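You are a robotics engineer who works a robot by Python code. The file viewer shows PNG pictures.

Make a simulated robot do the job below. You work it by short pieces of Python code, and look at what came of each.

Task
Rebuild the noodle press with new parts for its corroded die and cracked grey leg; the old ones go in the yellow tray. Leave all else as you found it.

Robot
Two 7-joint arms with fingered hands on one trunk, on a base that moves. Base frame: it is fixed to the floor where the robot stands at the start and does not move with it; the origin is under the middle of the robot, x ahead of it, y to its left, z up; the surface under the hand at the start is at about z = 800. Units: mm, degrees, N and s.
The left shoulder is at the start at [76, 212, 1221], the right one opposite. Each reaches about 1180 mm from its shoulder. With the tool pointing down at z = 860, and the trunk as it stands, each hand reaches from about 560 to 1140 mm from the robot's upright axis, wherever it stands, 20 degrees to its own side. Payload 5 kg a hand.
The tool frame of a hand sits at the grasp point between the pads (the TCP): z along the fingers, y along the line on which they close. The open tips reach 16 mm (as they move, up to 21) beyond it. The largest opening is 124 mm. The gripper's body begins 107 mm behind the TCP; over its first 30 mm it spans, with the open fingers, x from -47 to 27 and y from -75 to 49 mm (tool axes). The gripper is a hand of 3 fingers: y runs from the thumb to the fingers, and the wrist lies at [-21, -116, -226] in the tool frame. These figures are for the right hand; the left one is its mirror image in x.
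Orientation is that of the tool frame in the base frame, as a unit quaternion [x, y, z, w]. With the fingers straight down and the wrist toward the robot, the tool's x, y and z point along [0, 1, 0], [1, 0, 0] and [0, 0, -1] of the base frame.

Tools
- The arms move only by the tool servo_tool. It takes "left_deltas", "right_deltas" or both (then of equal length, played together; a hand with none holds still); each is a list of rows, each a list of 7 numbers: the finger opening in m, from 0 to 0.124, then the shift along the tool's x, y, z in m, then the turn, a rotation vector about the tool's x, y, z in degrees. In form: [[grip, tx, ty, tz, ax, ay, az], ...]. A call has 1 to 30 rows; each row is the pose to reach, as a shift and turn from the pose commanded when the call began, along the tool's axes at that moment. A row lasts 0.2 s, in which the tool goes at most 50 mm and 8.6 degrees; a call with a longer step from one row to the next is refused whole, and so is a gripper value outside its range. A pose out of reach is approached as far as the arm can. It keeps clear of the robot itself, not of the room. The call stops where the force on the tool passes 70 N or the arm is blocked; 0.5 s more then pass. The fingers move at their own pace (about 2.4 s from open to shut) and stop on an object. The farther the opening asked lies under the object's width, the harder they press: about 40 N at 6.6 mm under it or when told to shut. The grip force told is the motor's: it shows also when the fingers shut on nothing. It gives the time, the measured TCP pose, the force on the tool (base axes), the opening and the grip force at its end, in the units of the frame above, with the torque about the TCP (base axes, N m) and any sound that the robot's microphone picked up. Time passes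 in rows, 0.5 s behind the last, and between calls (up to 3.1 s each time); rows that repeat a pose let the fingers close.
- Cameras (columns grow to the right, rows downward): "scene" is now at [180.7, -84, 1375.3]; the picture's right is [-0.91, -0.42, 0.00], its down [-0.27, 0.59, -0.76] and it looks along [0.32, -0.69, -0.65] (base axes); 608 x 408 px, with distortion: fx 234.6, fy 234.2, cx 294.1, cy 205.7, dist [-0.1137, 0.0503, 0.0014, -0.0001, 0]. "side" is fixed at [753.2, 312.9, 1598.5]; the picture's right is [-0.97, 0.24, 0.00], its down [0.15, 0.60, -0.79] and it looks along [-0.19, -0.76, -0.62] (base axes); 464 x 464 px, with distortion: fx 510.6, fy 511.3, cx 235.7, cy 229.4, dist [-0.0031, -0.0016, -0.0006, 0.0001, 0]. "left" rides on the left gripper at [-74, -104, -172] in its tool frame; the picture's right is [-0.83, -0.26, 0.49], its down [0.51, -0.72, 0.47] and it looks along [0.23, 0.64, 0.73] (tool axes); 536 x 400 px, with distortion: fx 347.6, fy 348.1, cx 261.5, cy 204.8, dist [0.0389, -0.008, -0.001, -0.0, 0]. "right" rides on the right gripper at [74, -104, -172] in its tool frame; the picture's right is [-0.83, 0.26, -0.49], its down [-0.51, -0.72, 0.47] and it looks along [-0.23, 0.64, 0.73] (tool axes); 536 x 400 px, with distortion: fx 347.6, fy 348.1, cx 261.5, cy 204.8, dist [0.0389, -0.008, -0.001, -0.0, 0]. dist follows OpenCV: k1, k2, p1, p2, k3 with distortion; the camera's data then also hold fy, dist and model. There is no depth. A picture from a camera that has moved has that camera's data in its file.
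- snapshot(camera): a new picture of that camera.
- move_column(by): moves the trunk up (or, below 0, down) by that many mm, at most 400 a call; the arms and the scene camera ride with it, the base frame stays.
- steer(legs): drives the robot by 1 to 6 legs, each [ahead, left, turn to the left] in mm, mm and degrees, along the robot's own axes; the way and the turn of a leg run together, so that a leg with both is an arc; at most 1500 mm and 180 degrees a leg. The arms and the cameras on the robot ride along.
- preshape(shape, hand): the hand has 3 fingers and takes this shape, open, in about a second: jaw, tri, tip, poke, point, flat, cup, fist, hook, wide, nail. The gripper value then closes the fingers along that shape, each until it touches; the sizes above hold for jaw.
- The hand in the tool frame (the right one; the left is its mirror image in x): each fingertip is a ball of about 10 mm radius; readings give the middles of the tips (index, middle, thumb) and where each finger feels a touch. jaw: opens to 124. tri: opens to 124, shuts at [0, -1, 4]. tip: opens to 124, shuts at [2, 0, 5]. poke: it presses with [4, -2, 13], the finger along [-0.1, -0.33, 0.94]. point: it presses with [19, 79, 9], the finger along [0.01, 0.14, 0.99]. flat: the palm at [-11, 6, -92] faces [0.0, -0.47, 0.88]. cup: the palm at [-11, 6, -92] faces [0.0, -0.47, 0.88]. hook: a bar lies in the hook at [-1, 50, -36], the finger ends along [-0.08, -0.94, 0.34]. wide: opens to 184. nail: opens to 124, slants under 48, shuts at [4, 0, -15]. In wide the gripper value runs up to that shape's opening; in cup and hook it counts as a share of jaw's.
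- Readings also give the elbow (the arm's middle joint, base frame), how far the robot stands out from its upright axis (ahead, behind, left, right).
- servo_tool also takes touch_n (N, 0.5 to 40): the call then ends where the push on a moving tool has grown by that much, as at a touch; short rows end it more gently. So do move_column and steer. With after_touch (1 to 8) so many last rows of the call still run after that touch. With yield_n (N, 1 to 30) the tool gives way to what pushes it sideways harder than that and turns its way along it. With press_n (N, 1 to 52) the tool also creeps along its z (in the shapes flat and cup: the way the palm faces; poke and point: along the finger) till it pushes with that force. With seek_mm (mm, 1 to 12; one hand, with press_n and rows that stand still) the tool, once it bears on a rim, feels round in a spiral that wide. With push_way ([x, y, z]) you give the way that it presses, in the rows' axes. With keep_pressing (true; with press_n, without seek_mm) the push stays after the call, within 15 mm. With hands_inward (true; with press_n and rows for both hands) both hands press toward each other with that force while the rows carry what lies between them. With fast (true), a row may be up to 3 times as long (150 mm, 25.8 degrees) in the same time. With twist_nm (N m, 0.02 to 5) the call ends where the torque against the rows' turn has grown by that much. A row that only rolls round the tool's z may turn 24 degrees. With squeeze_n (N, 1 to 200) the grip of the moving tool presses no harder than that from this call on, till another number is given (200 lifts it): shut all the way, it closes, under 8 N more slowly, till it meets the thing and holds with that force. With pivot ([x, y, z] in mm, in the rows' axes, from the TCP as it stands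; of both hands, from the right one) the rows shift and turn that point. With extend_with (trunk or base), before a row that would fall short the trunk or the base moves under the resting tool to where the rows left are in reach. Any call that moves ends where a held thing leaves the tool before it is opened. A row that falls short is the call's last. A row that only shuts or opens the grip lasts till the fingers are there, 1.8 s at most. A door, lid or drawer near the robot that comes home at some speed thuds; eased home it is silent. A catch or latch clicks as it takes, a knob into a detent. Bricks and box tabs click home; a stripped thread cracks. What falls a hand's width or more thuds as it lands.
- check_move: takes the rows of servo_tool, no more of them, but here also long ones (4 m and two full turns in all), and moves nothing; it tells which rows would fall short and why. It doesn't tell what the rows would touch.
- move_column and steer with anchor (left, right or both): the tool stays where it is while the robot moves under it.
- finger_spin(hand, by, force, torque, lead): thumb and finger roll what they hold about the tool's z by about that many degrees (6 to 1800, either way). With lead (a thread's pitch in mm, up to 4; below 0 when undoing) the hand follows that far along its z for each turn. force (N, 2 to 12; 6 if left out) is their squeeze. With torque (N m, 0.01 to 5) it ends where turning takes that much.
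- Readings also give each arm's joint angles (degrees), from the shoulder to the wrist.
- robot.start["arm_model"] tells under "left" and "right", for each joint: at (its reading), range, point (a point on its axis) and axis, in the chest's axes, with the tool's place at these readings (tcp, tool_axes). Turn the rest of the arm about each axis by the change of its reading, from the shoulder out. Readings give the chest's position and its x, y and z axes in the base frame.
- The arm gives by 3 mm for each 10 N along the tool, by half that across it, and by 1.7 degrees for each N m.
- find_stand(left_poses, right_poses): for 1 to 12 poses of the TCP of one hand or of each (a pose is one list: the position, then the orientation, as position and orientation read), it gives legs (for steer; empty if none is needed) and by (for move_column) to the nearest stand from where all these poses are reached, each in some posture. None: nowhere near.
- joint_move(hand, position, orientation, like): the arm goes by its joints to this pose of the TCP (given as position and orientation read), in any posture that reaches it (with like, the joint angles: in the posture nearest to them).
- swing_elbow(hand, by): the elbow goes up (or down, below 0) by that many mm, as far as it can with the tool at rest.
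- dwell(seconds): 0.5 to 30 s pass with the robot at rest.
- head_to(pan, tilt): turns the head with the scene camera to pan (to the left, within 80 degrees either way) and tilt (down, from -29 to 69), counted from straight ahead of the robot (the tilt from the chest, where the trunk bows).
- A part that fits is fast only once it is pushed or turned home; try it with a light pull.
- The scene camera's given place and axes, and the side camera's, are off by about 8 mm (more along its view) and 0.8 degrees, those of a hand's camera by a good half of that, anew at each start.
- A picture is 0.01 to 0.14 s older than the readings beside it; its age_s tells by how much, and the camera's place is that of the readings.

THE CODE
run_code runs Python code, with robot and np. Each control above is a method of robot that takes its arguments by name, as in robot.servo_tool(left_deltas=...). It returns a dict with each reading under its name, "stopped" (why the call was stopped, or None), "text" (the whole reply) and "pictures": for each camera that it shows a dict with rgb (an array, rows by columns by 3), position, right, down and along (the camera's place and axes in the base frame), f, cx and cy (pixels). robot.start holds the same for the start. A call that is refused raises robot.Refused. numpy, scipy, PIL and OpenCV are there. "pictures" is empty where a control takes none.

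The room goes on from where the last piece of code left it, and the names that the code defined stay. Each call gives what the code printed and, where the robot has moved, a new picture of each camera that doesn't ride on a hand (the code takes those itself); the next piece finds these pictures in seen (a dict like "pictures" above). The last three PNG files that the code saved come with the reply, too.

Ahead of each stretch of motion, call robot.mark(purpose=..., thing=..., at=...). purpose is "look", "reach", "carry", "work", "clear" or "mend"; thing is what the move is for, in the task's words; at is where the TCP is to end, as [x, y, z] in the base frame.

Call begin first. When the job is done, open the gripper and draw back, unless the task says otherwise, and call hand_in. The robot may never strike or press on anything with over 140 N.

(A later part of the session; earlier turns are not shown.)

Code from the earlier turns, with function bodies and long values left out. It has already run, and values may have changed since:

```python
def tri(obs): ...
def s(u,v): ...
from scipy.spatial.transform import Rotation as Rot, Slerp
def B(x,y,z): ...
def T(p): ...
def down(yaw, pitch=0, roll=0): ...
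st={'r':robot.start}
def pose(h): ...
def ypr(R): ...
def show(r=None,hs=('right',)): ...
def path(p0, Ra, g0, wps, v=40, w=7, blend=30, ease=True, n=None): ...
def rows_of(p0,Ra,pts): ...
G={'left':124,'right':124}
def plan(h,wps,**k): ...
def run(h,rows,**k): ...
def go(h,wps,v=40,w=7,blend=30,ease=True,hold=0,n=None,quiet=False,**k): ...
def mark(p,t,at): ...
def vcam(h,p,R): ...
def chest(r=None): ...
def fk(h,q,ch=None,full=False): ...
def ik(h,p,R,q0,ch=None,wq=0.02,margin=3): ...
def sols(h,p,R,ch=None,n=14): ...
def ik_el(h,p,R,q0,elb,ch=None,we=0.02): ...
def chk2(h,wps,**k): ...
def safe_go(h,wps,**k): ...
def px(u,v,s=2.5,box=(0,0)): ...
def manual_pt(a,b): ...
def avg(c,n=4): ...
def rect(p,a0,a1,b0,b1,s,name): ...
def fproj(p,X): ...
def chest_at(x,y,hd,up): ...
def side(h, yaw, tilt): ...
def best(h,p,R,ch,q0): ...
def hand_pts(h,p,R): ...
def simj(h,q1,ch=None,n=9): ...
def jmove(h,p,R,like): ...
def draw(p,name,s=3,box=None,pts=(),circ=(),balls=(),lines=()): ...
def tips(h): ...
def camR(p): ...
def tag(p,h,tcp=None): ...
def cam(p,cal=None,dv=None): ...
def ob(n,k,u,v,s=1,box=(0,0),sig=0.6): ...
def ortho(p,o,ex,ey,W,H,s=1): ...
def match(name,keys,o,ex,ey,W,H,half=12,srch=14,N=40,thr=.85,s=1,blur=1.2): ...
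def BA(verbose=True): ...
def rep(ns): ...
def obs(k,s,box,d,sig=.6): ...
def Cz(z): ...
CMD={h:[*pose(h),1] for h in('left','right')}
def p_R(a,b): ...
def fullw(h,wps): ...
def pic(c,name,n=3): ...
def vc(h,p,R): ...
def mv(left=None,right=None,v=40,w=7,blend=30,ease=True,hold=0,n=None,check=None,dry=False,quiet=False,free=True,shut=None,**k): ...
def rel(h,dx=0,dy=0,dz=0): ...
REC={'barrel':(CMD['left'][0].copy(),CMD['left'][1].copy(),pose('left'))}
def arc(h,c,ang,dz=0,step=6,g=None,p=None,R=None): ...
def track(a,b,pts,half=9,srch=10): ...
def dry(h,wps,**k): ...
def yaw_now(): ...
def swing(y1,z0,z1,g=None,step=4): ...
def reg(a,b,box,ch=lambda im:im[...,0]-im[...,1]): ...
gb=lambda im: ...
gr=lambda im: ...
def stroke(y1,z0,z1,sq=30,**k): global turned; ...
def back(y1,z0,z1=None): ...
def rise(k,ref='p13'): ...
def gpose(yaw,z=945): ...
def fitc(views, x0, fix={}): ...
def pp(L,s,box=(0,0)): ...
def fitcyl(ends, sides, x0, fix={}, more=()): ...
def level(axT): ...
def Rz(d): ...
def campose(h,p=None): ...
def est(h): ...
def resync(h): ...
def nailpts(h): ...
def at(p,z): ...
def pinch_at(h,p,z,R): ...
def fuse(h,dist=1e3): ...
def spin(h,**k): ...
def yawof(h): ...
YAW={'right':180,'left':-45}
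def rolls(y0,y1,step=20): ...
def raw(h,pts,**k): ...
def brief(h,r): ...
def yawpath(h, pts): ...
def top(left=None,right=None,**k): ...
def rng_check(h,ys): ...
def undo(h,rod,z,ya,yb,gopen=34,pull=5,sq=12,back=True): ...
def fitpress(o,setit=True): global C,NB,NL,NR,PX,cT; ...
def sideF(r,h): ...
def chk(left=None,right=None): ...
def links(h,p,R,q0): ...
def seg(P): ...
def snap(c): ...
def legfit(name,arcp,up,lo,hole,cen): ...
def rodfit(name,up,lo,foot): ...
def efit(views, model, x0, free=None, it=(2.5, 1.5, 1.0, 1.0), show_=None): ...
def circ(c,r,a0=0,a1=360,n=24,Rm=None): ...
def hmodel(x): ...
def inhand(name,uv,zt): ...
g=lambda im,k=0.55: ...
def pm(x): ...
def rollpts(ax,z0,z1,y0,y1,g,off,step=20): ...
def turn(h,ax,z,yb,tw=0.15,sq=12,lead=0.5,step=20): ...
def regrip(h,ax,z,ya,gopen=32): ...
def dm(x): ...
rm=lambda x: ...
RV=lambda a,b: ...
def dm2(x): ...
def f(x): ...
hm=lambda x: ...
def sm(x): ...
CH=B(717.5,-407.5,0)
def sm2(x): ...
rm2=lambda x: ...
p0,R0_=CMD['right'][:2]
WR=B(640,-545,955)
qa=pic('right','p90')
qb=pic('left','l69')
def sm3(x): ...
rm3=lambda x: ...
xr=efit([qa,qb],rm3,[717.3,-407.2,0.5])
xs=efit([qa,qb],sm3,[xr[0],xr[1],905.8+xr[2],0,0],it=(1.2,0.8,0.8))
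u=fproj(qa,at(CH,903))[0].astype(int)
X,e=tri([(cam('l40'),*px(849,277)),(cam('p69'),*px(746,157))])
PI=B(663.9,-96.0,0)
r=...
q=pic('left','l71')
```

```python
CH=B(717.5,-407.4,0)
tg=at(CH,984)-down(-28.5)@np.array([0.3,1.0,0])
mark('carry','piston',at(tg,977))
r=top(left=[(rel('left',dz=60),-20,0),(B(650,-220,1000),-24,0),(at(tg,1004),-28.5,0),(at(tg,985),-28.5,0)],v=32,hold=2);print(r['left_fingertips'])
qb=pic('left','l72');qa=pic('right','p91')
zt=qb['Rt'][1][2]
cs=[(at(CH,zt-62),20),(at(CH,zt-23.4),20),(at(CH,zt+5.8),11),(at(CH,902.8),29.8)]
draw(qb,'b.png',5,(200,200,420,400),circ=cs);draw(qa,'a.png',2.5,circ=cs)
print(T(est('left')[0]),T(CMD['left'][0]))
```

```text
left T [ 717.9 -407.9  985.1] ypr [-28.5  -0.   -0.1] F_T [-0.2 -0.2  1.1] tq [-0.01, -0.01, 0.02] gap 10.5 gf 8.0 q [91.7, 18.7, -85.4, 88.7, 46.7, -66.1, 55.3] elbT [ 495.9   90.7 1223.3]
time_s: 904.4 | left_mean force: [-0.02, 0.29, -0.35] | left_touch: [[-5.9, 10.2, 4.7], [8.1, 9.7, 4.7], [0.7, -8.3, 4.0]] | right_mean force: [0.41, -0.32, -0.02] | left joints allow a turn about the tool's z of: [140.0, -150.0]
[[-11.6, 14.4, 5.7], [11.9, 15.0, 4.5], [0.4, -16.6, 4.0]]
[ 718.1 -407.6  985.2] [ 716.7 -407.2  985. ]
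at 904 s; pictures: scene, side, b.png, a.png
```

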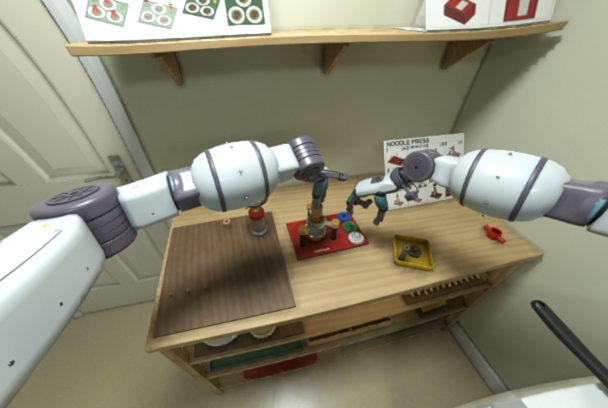

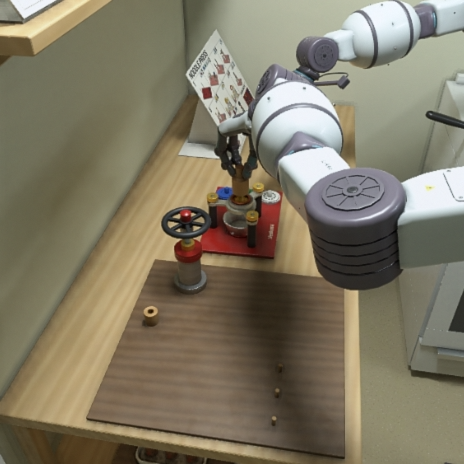

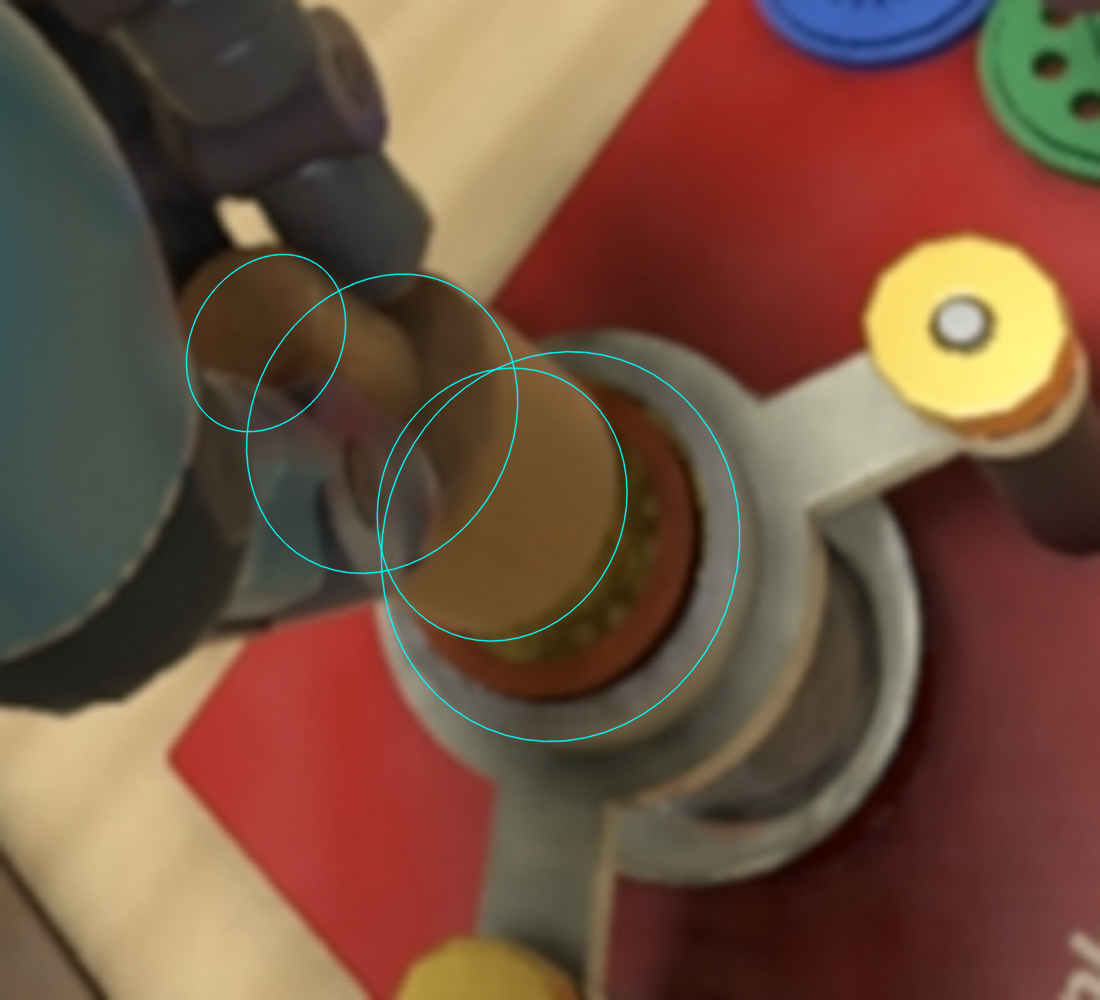

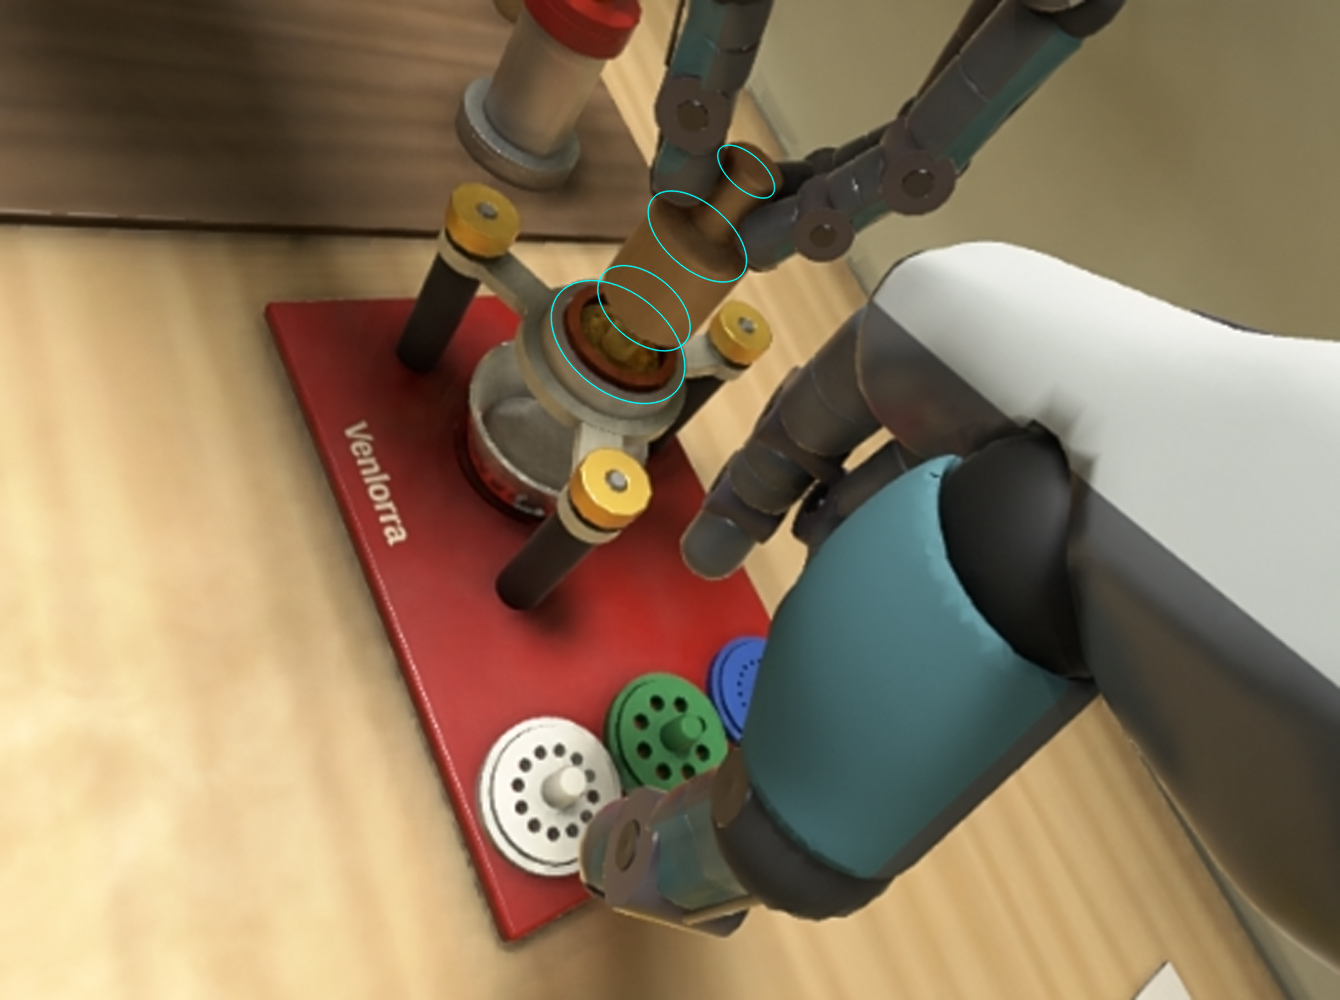

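```python
def sil(q,c0,c1,r,n=10,which=(1,-1)):
    ax=(c1-c0)/np.linalg.norm(c1-c0);v=q['position']-c0;v=v-ax*(v@ax);D=np.linalg.norm(v);e1=v/D;e2=np.cross(ax,e1);a=r/D
    return [np.linspace(c0,c1,n)+r*(a*e1+s*np.sqrt(1-a*a)*e2) for s in which]
def bear(q,c): v=T(q['position']-c);return np.degrees(np.arctan2(v[1],v[0]))
def pis(x,qs):
    c=B(x[0],x[1],x[2]);Rm=RV(x[3],x[4]);u=Rm[:,2];out=[]
    for q in qs:
        b=bear(q,c);L=[circ(c,x[5],b-75,b+75,20,Rm)]
        L+=sil(q,c+3*u,c+34*u,x[5],10,(1,-1) if q['h']=='right' else (1,))
        out.append(L)
    return out
qs=[qa,qb]
xp=efit(qs,lambda x:pis(x,qs),[718,-407.8,zt-62,0,0,19.6],it=(2,1.2,1))
def rim(x,qs):
    out=[]
    for q in qs:
        c=B(x[0],x[1],902.8+x[2]);b=bear(q,c);out.append([circ(c,29.8,b-85,b+85,24),circ(c+[0,0,2.7],24.4,b-80,b+80,20)])
    return out
xr=efit(qs,lambda x:rim(x,qs),[717.5,-407.4,0],it=(1.5,1,1));print(xp[:2]-xr[:2],xp[2]-xr[2])
draw(qb,'b.png',7,(240,230,380,370),lines=pis(xp,qs)[1]+rim(xr,qs)[1]);draw(qa,'a.png',8,(200,50,330,180),lines=pis(xp,qs)[0]+rim(xr,qs)[0])
```

```text
fit [717.87, -407.8, 926.3, 0.36, 1.34, 19.95] n 72 med 0.2
fit [716.87, -408.15, 1.76] n 62 med 0.28
[1.  0.3] 924.5468837462494
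at 904 s; pictures: b.png, a.png
```

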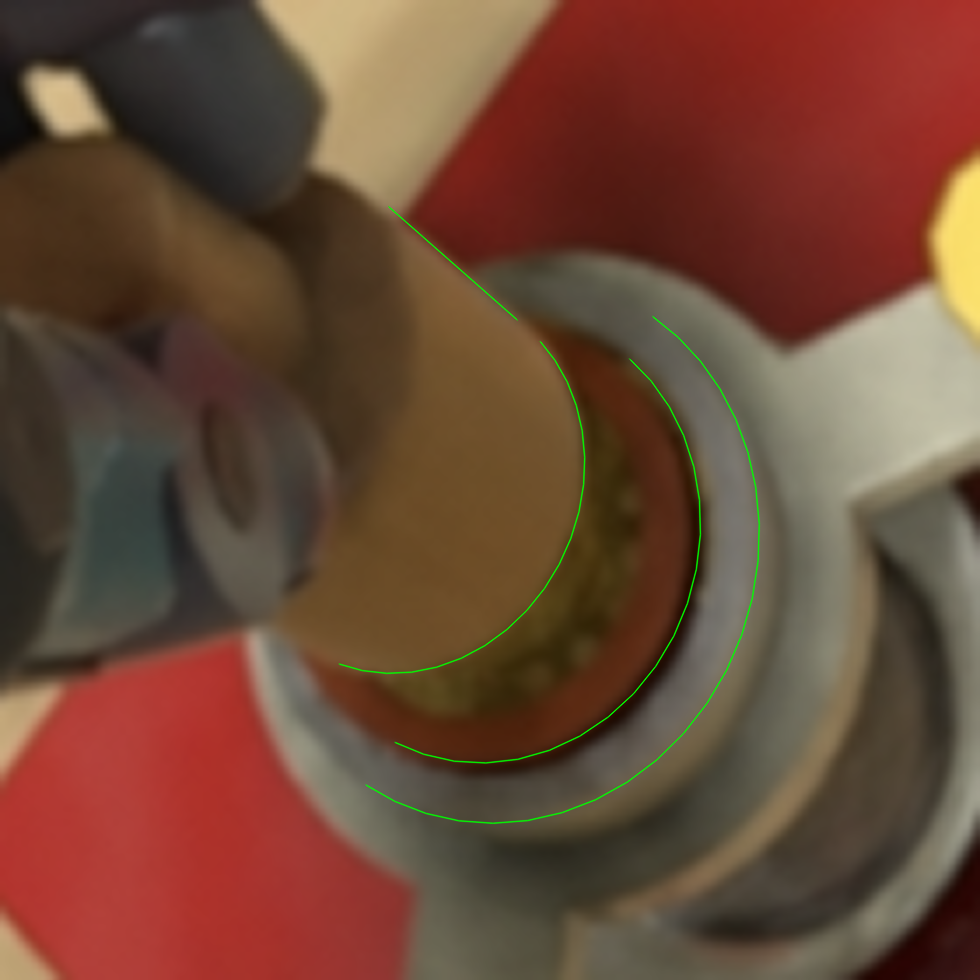

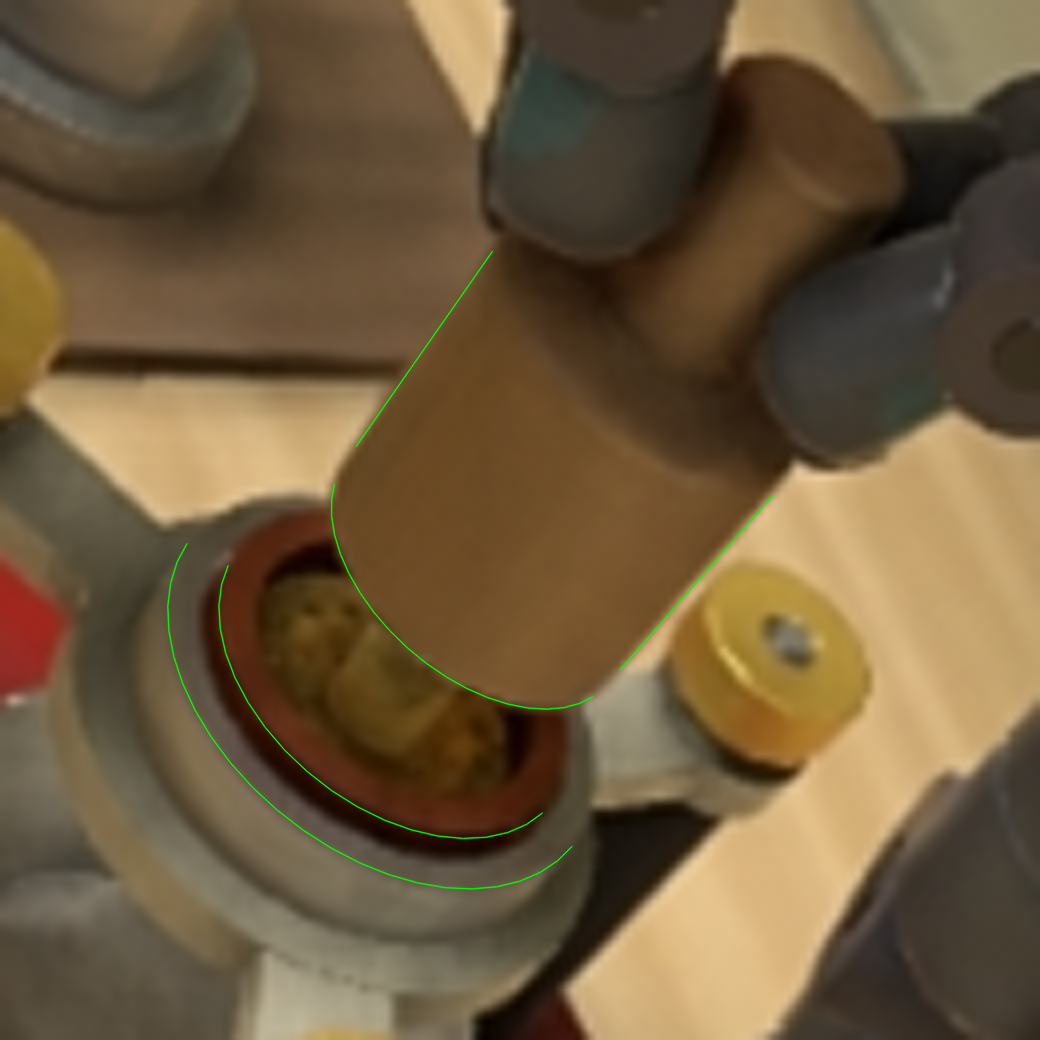

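```python
p_=rel('left',0.2,-0.2,0);R_=CMD['left'][1];z0=p_[2]
zs=z0-np.array([2,4,5.5,6.8,8,9.2,10.4,11.6,12.8,14])
r=raw('left',[(at(p_,z),R_,0) for z in zs],touch_n=2);show(r,('left',))
qb=pic('left','l73');qa=pic('right','p92');qs=[qa,qb]
dz=qb['Rt'][1][2]-zt
xp=efit(qs,lambda x:pis(x,qs),[717.5,-407.8,xp[2]+dz,*xp[3:]],it=(2,1.2,1),free=[0,1,2,3,4])
xr=efit(qs,lambda x:rim(x,qs),xr,it=(1.5,1,1));print(xp[:2]-xr[:2],xp[2]-xr[2])
draw(qb,'b.png',7,(240,230,380,370),lines=pis(xp,qs)[1]+rim(xr,qs)[1]);draw(qa,'a.png',8,(200,50,330,180),lines=pis(xp,qs)[0]+rim(xr,qs)[0])
```

```text
STOPPED: stopped in row 9 (left hand): the force on the tool changed by as much as was asked; the commanded pose now lies on the row's line, as far along as the tool got
left T [ 716.8 -407.5  976.3] ypr [-28.5   0.1  -0.1] F_T [-0.4  0.2 -0.6] tq [0.0, -0.02, -0.01] gap 11.6 gf 9.1 q [91.0, 18.6, -85.5, 88.4, 46.0, -65.7, 55.4] elbT [ 494.7   90.2 1218.8]
time_s: 906.6 | left_touch: [[-6.9, 8.4, 5.2], [8.2, 10.2, 5.3], [0.0, -8.5, 4.6]] | left joints allow a turn about the tool's z of: [130.0, -150.0] | stopped in row 9 (left hand): the force on the tool changed by as much as was asked; the commanded pose now lies on the row's line, as far along as the tool got
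fit [718.43, -406.96, 916.86, 0.8, 2.1, 19.95] n 73 med 0.19
fit [717.01, -407.72, 1.4] n 62 med 0.26
[1.4 0.8] 915.4691679149666
at 907 s; pictures: scene, side, b.png, a.png
```

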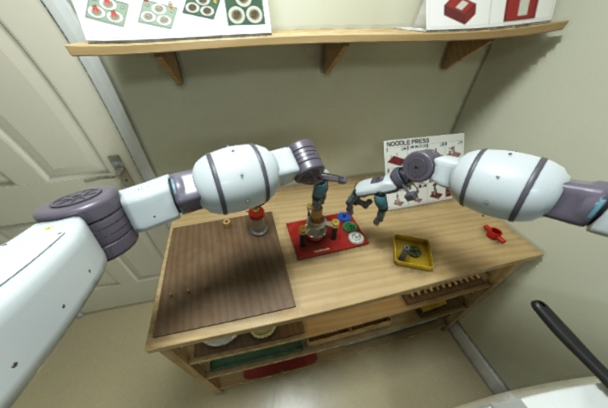

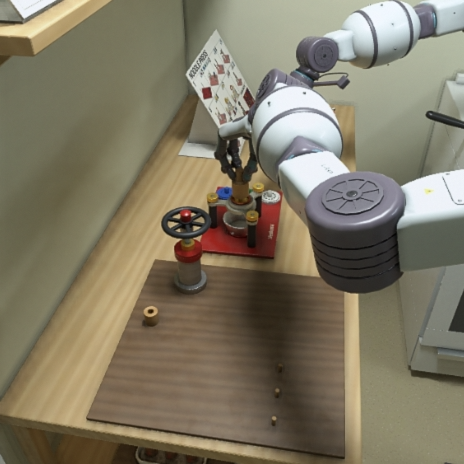

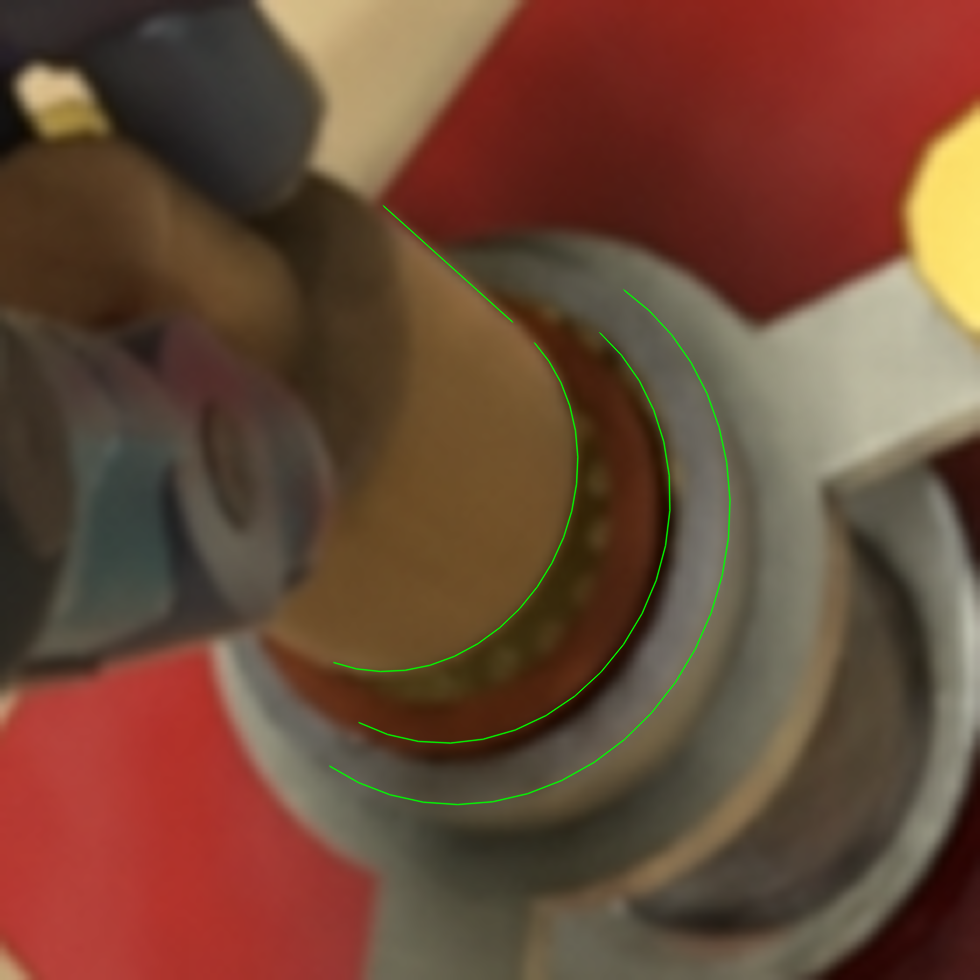

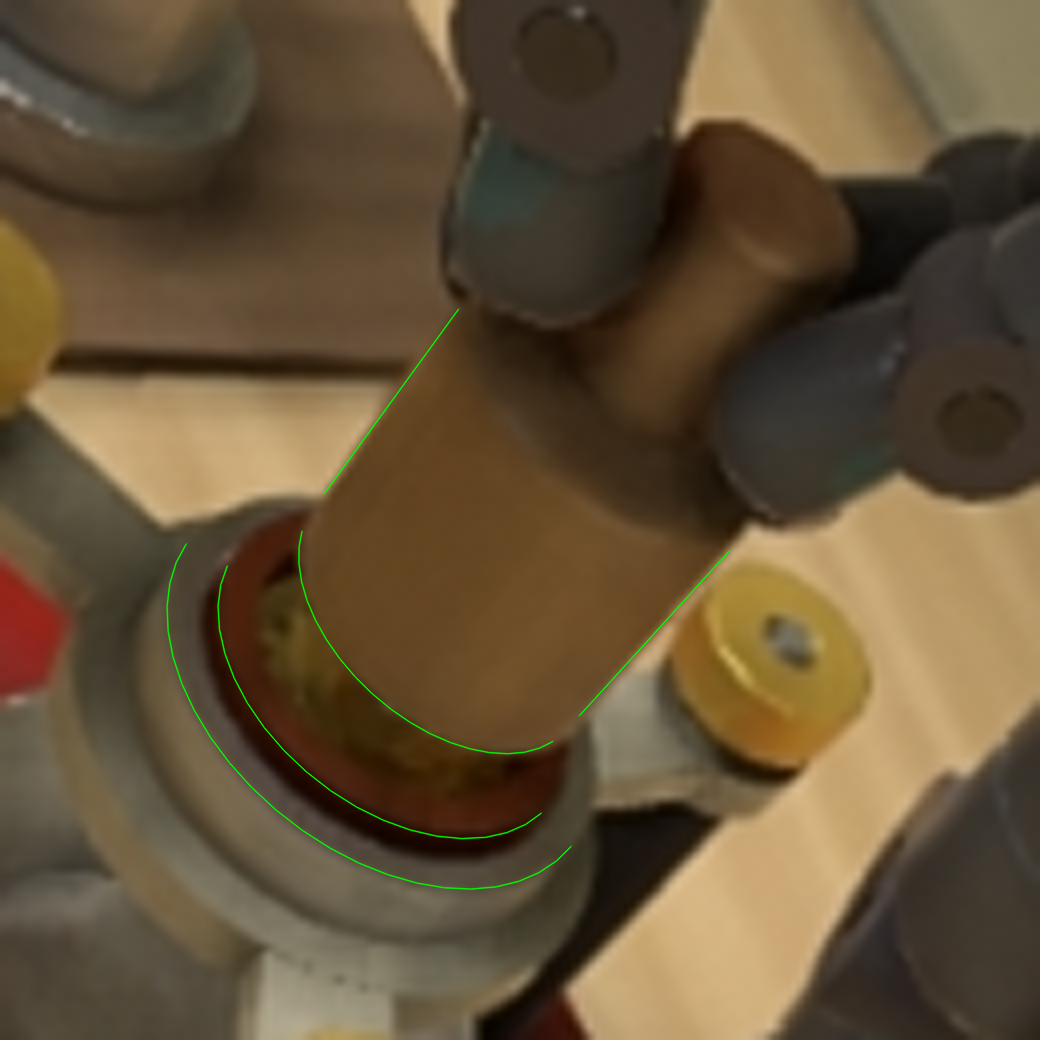

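```python
print(REC['barrel'] if not isinstance(REC['barrel'],tuple) else [T(REC['barrel'][0]),ypr(REC['barrel'][1])])
def stk(x,qs):
    c=B(x[0],x[1],x[2]);Rm=RV(x[3],x[4]);u=Rm[:,2];out=[]
    for q in qs:
        b=bear(q,c);L=[circ(c,x[5],b-70,b+70,18,Rm),circ(c+x[7]*u,x[5],b-110,b+110,24,Rm)]
        L+=sil(q,c+38*u,c+72*u,x[6],10)
        out.append(L)
    return out
qs=[cam(k) for k in('p55','p58','p61','l40','p90')]
xk=efit(qs,lambda x:stk(x,qs),[796,-196,808,0,0,37,24.5,15],free=[0,1,2,5,6,7],it=(4,2.5,1.5,1))
for k,f_,i in(('p61','a.png',2),('l40','b.png',3)):
    u=fproj(qs[i],B(xk[0],xk[1],850))[0].astype(int);draw(qs[i],f_,7,(u[0]-65,max(0,u[1]-70),u[0]+65,u[1]+60),lines=stk(xk,qs)[i])
```

```text
[array([ 722.8, -405.8,  944.9]), array([ 14.9,  -0. , -70. ])]
fit [796.59, -198.69, 807.61, 0.0, 0.0, 36.04, 24.65, 15.23] n 259 med 0.33
at 907 s; pictures: a.png, b.png
```

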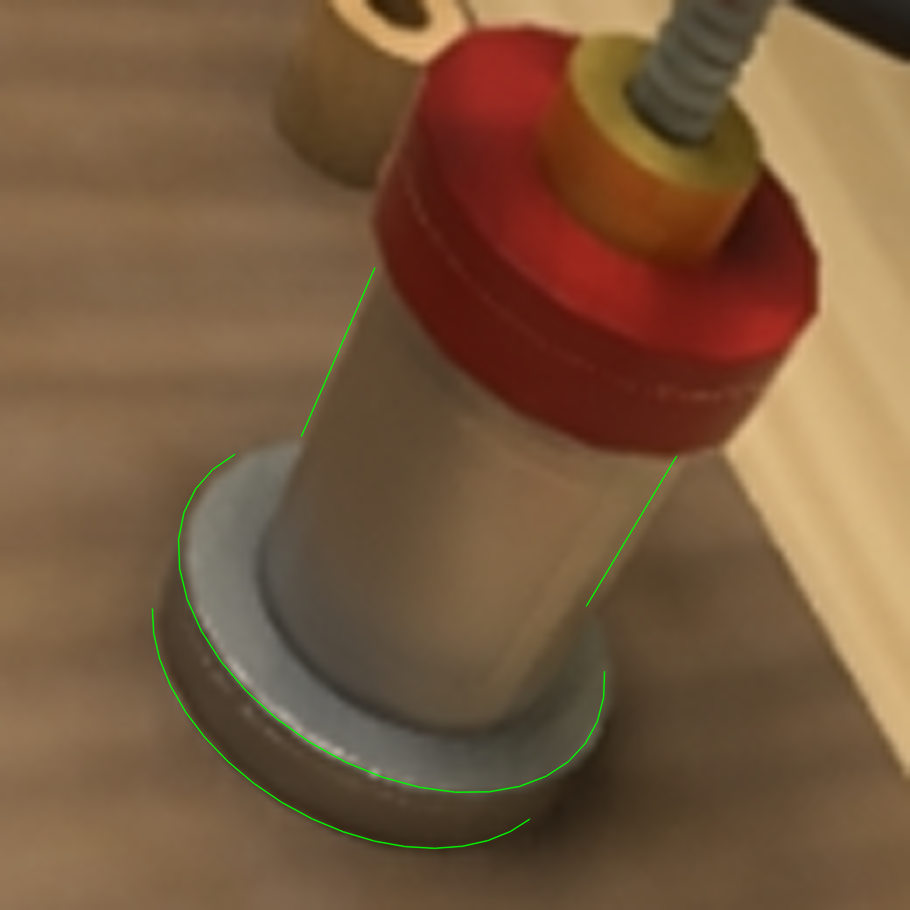

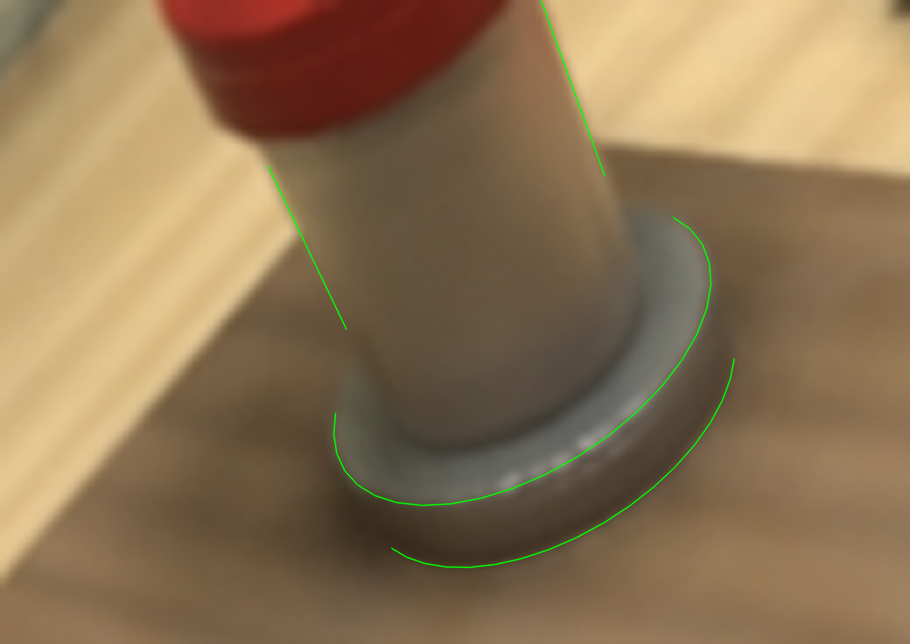

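```python
SK=B(796.6,-198.7,807.6);RS=side('left',-52,20);zd=RS[:,2]
GS=at(SK,865.5)-4*np.array([zd[0],zd[1],0])/np.hypot(zd[0],zd[1])
pL=CMD['left'][0].copy();RL=CMD['left'][1]
Rm_=Slerp([0,1],Rot.from_matrix(np.array([RL,RS])))
Lw=[(at(pL,1014),RL,50),(B(660,-290,1020),Rm_(0.25).as_matrix(),60),(B(675,-130,955),Rm_(0.8).as_matrix(),72),(GS-125*zd,RS,78),(GS-62*zd,RS,78)]
WR=B(753,-594,965)
Rw=[(B(690,-585,965),down(62),50),(WR,down(85),30)]
print(np.degrees(Rot.from_matrix(RL.T@RS).magnitude()))
mv(left=Lw,right=Rw,v=36,dry=True)
qq=np.array(st['r']['left_joint angles'])
for p_,R_,g_ in path(pL,RL,40,Lw,v=36)[::2]:
    qq,e,P_,c_=links('left',p_,R_,qq)
    pts_=[p_+R_@np.array(v) for v in([0,0,15],[-13,60,10],[13,60,10],[0,-60,10],[-13,85,-50],[0,-83,-70],[-31,40,-100])]
    print(T(p_).round(0),qq.round(0),T(P_[1]).round(0),T(P_[2]).round(0),'stack',round(min(np.hypot(*(x-SK)[:2]) for x in pts_)),round(min(x[2] for x in pts_)))
```

```text
93.4657673152341
18 every row is in reach
left 
[ 717. -407.  997.] [ 92.  19. -84.  90.  47. -68.  55.] [ 496.   91. 1221.] [ 625. -333. 1222.] stack 223 982
[ 694. -359. 1016.] [ 89.  27. -81. 101.  42. -68.  65.] [ 477.  163. 1207.] [ 590. -265. 1229.] stack 177 1002
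[ 665. -296. 1018.] [ 82.  38. -76. 113.  34. -66.  77.] [ 434.  246. 1179.] [ 544. -182. 1211.] stack 124 1000
[ 664. -250. 1004.] [ 74.  45. -72. 118.  25. -60.  90.] [ 385.  299. 1147.] [ 523. -121. 1172.] stack 73 984
[ 668. -207.  986.] [ 64.  50. -67. 120.  14. -54. 104.] [ 334.  337. 1117.] [ 504.  -71. 1127.] stack 61 967
[ 672. -163.  969.] [ 52.  53. -60. 120.   2. -49. 119.] [ 281.  362. 1090.] [ 486.  -30. 1081.] stack 74 952
[ 684. -126.  947.] [ 41.  52. -52. 118. -10. -45. 134.] [ 235.  367. 1056.] [ 477.   -3. 1031.] stack 102 936
[ 718. -109.  913.] [ 34.  45. -44. 110. -22. -41. 148.] [ 206.  331. 1001.] [494.  -5. 973.] stack 105 898
[ 752. -142.  890.] [ 38.  40. -48. 103. -25. -41. 151.] [236. 293. 986.] [526. -40. 947.] stack 58 875
at 907 s; pictures: scene, side
```

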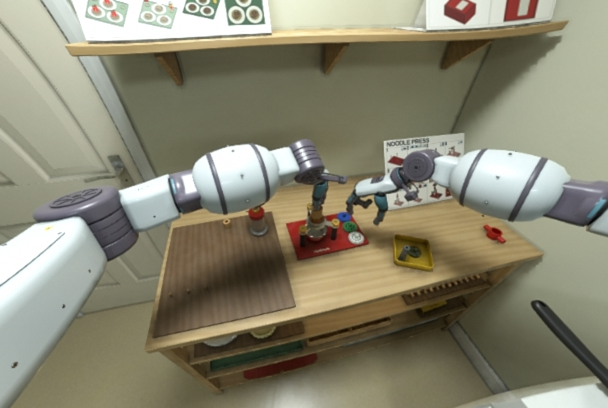

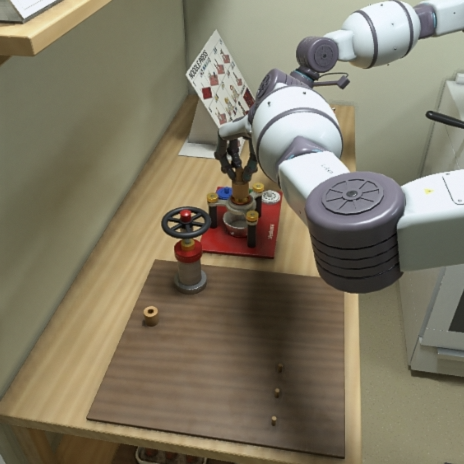

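```python
mark('clear','piston',at(pL,1014))
p1=pL+B(-0.7,-0.4,0)
r=raw('left',[(p1,RL,0),(p1,RL,0),(p1,RL,36)]);brief('left',r);print(r.get('left_touch'))
qb=pic('left','l74');qa=pic('right','p93');qs=[qa,qb]
xp=efit(qs,lambda x:pis(x,qs),[717.5,-407.5,xp[2],0,0,xp[5]],it=(2,1.2,1),free=[0,1,2,3,4])
xp0=efit(qs,lambda x:pis(x,qs),[xp[0],xp[1],xp[2],0,0,xp[5]],it=(1.2,1),free=[0,1,2])
xr=efit(qs,lambda x:rim(x,qs),xr,it=(1.5,1,1));print(xp0[:2]-xr[:2],xp0[2]-xr[2])
draw(qb,'b.png',7,(230,210,380,370),lines=pis(xp0,qs)[1]+rim(xr,qs)[1]);draw(qa,'a.png',8,(200,50,330,180),lines=pis(xp0,qs)[0]+rim(xr,qs)[0])
```

```text
left T [ 716.1 -409.2  975.5] yaw -28.5 mF [0.1 0.  0.1] tq [0.04, 0.02, 0.0] gap 33.5 t 908.4 None []
None
fit [716.95, -408.36, 918.51, 0.54, -0.23, 19.95] n 68 med 0.11
fit [716.93, -408.49, 918.48, 0.0, 0.0, 19.95] n 66 med 0.12
fit [717.19, -407.7, 1.22] n 60 med 0.19
[-0.3 -0.8] 917.2582459790437
at 908 s; pictures: scene, side, b.png, a.png
```

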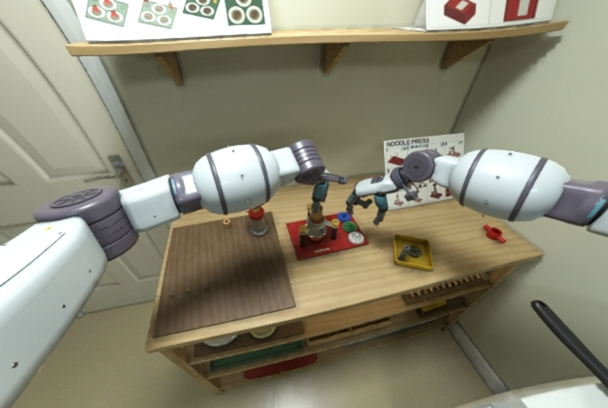

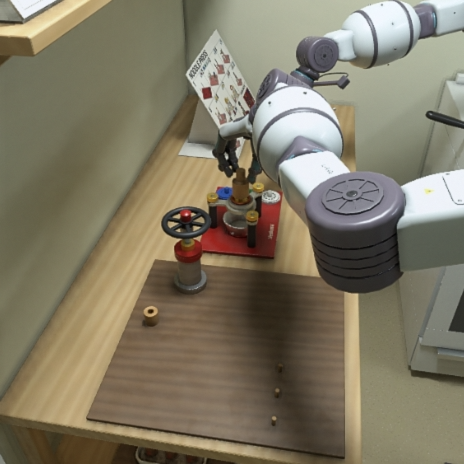

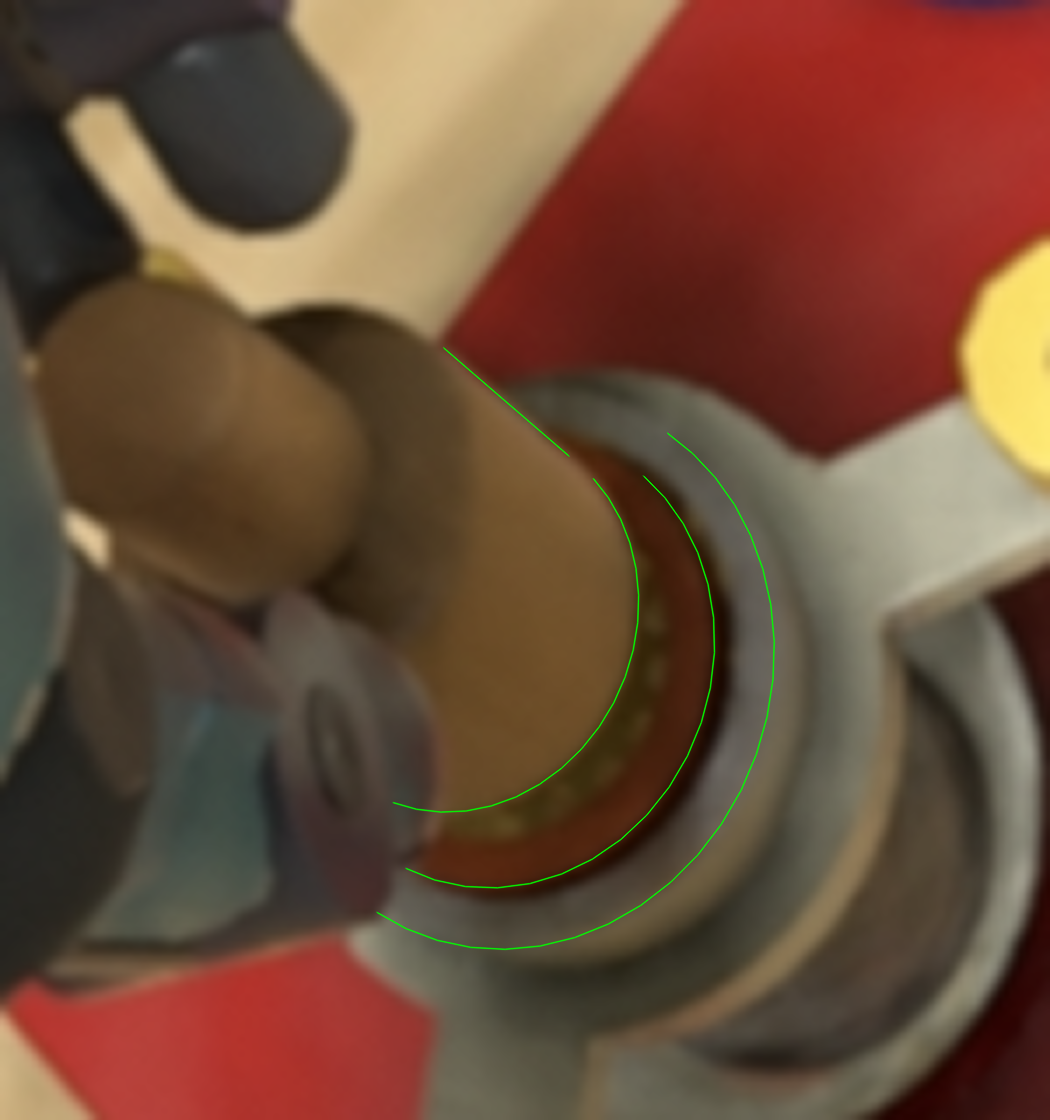

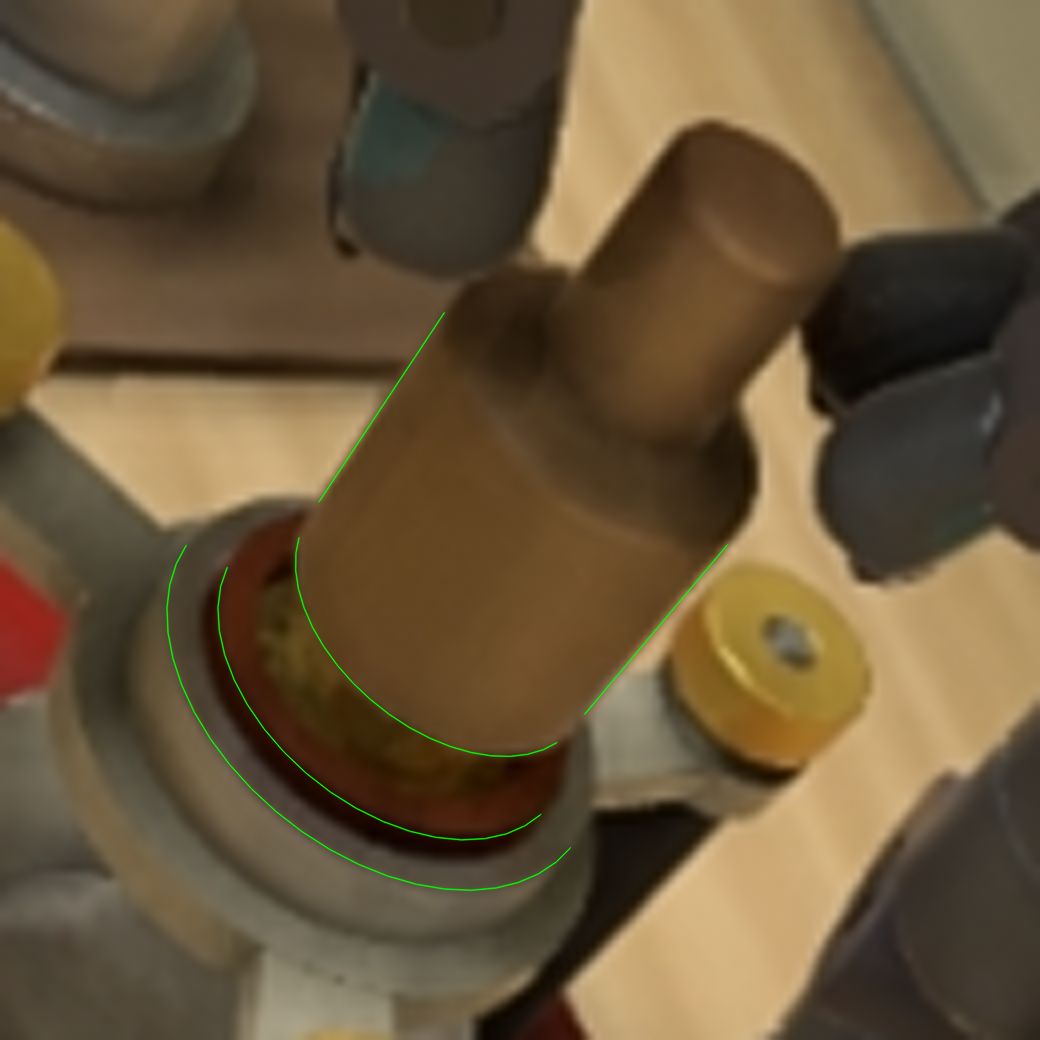

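```python
resync('left');pL=CMD['left'][0].copy()
Lw=[(at(pL,1020),RL,52),(B(628,-295,1025),Rm_(0.25).as_matrix(),60),(B(632,-125,958),Rm_(0.8).as_matrix(),72),(GS-125*zd,RS,78),(GS-62*zd,RS,78)]
mark('reach','barrel',GS)
r=mv(left=Lw,right=Rw,v=36,blend=25,hold=1);YAW['right']=85.
qb=pic('left','l75');qa=pic('right','p94')
draw(qb,'b.png',2.5,circ=[(SK,36),(SK+[0,0,15.2],36),(SK+[0,0,85],30)]);draw(qa,'a.png',2.5,circ=[(at(CH,902.8),29.8),(at(CH,990),36)])
print(T(est('left')[0]),T(CMD['left'][0]))
```

```text
left T [ 757.1 -148.4  887.6] ypr [ 38.2  -0.2 -69.7] F_T [ 0.2 -0.  -0.1] tq [-0.03, -0.02, 0.02] gap 77.9 gf 0.1 q [38.3, 38.3, -47.5, 101.6, -24.5, -40.8, 149.8] elbT [236.9 281.9 978.6]
right T [ 752.  -594.5  963.7] ypr [84.9  0.1  0. ] F_T [0.5 0.3 0.1] tq [0.0, 0.01, 0.0] gap 31.5 gf 0.1 q [91.2, 38.0, -78.1, 49.8, 116.6, -80.4, -86.6] elbT [ 326.2 -702.1 1241.1]
time_s: 912.8 | left joints allow a turn about the tool's z of: [40.0, -150.0] | right joints allow a turn about the tool's z of: [260.0, -40.0]
[ 756.9 -148.   887.3] [ 758.1 -149.4  886.8]
at 913 s; pictures: scene, side, b.png, a.png
```

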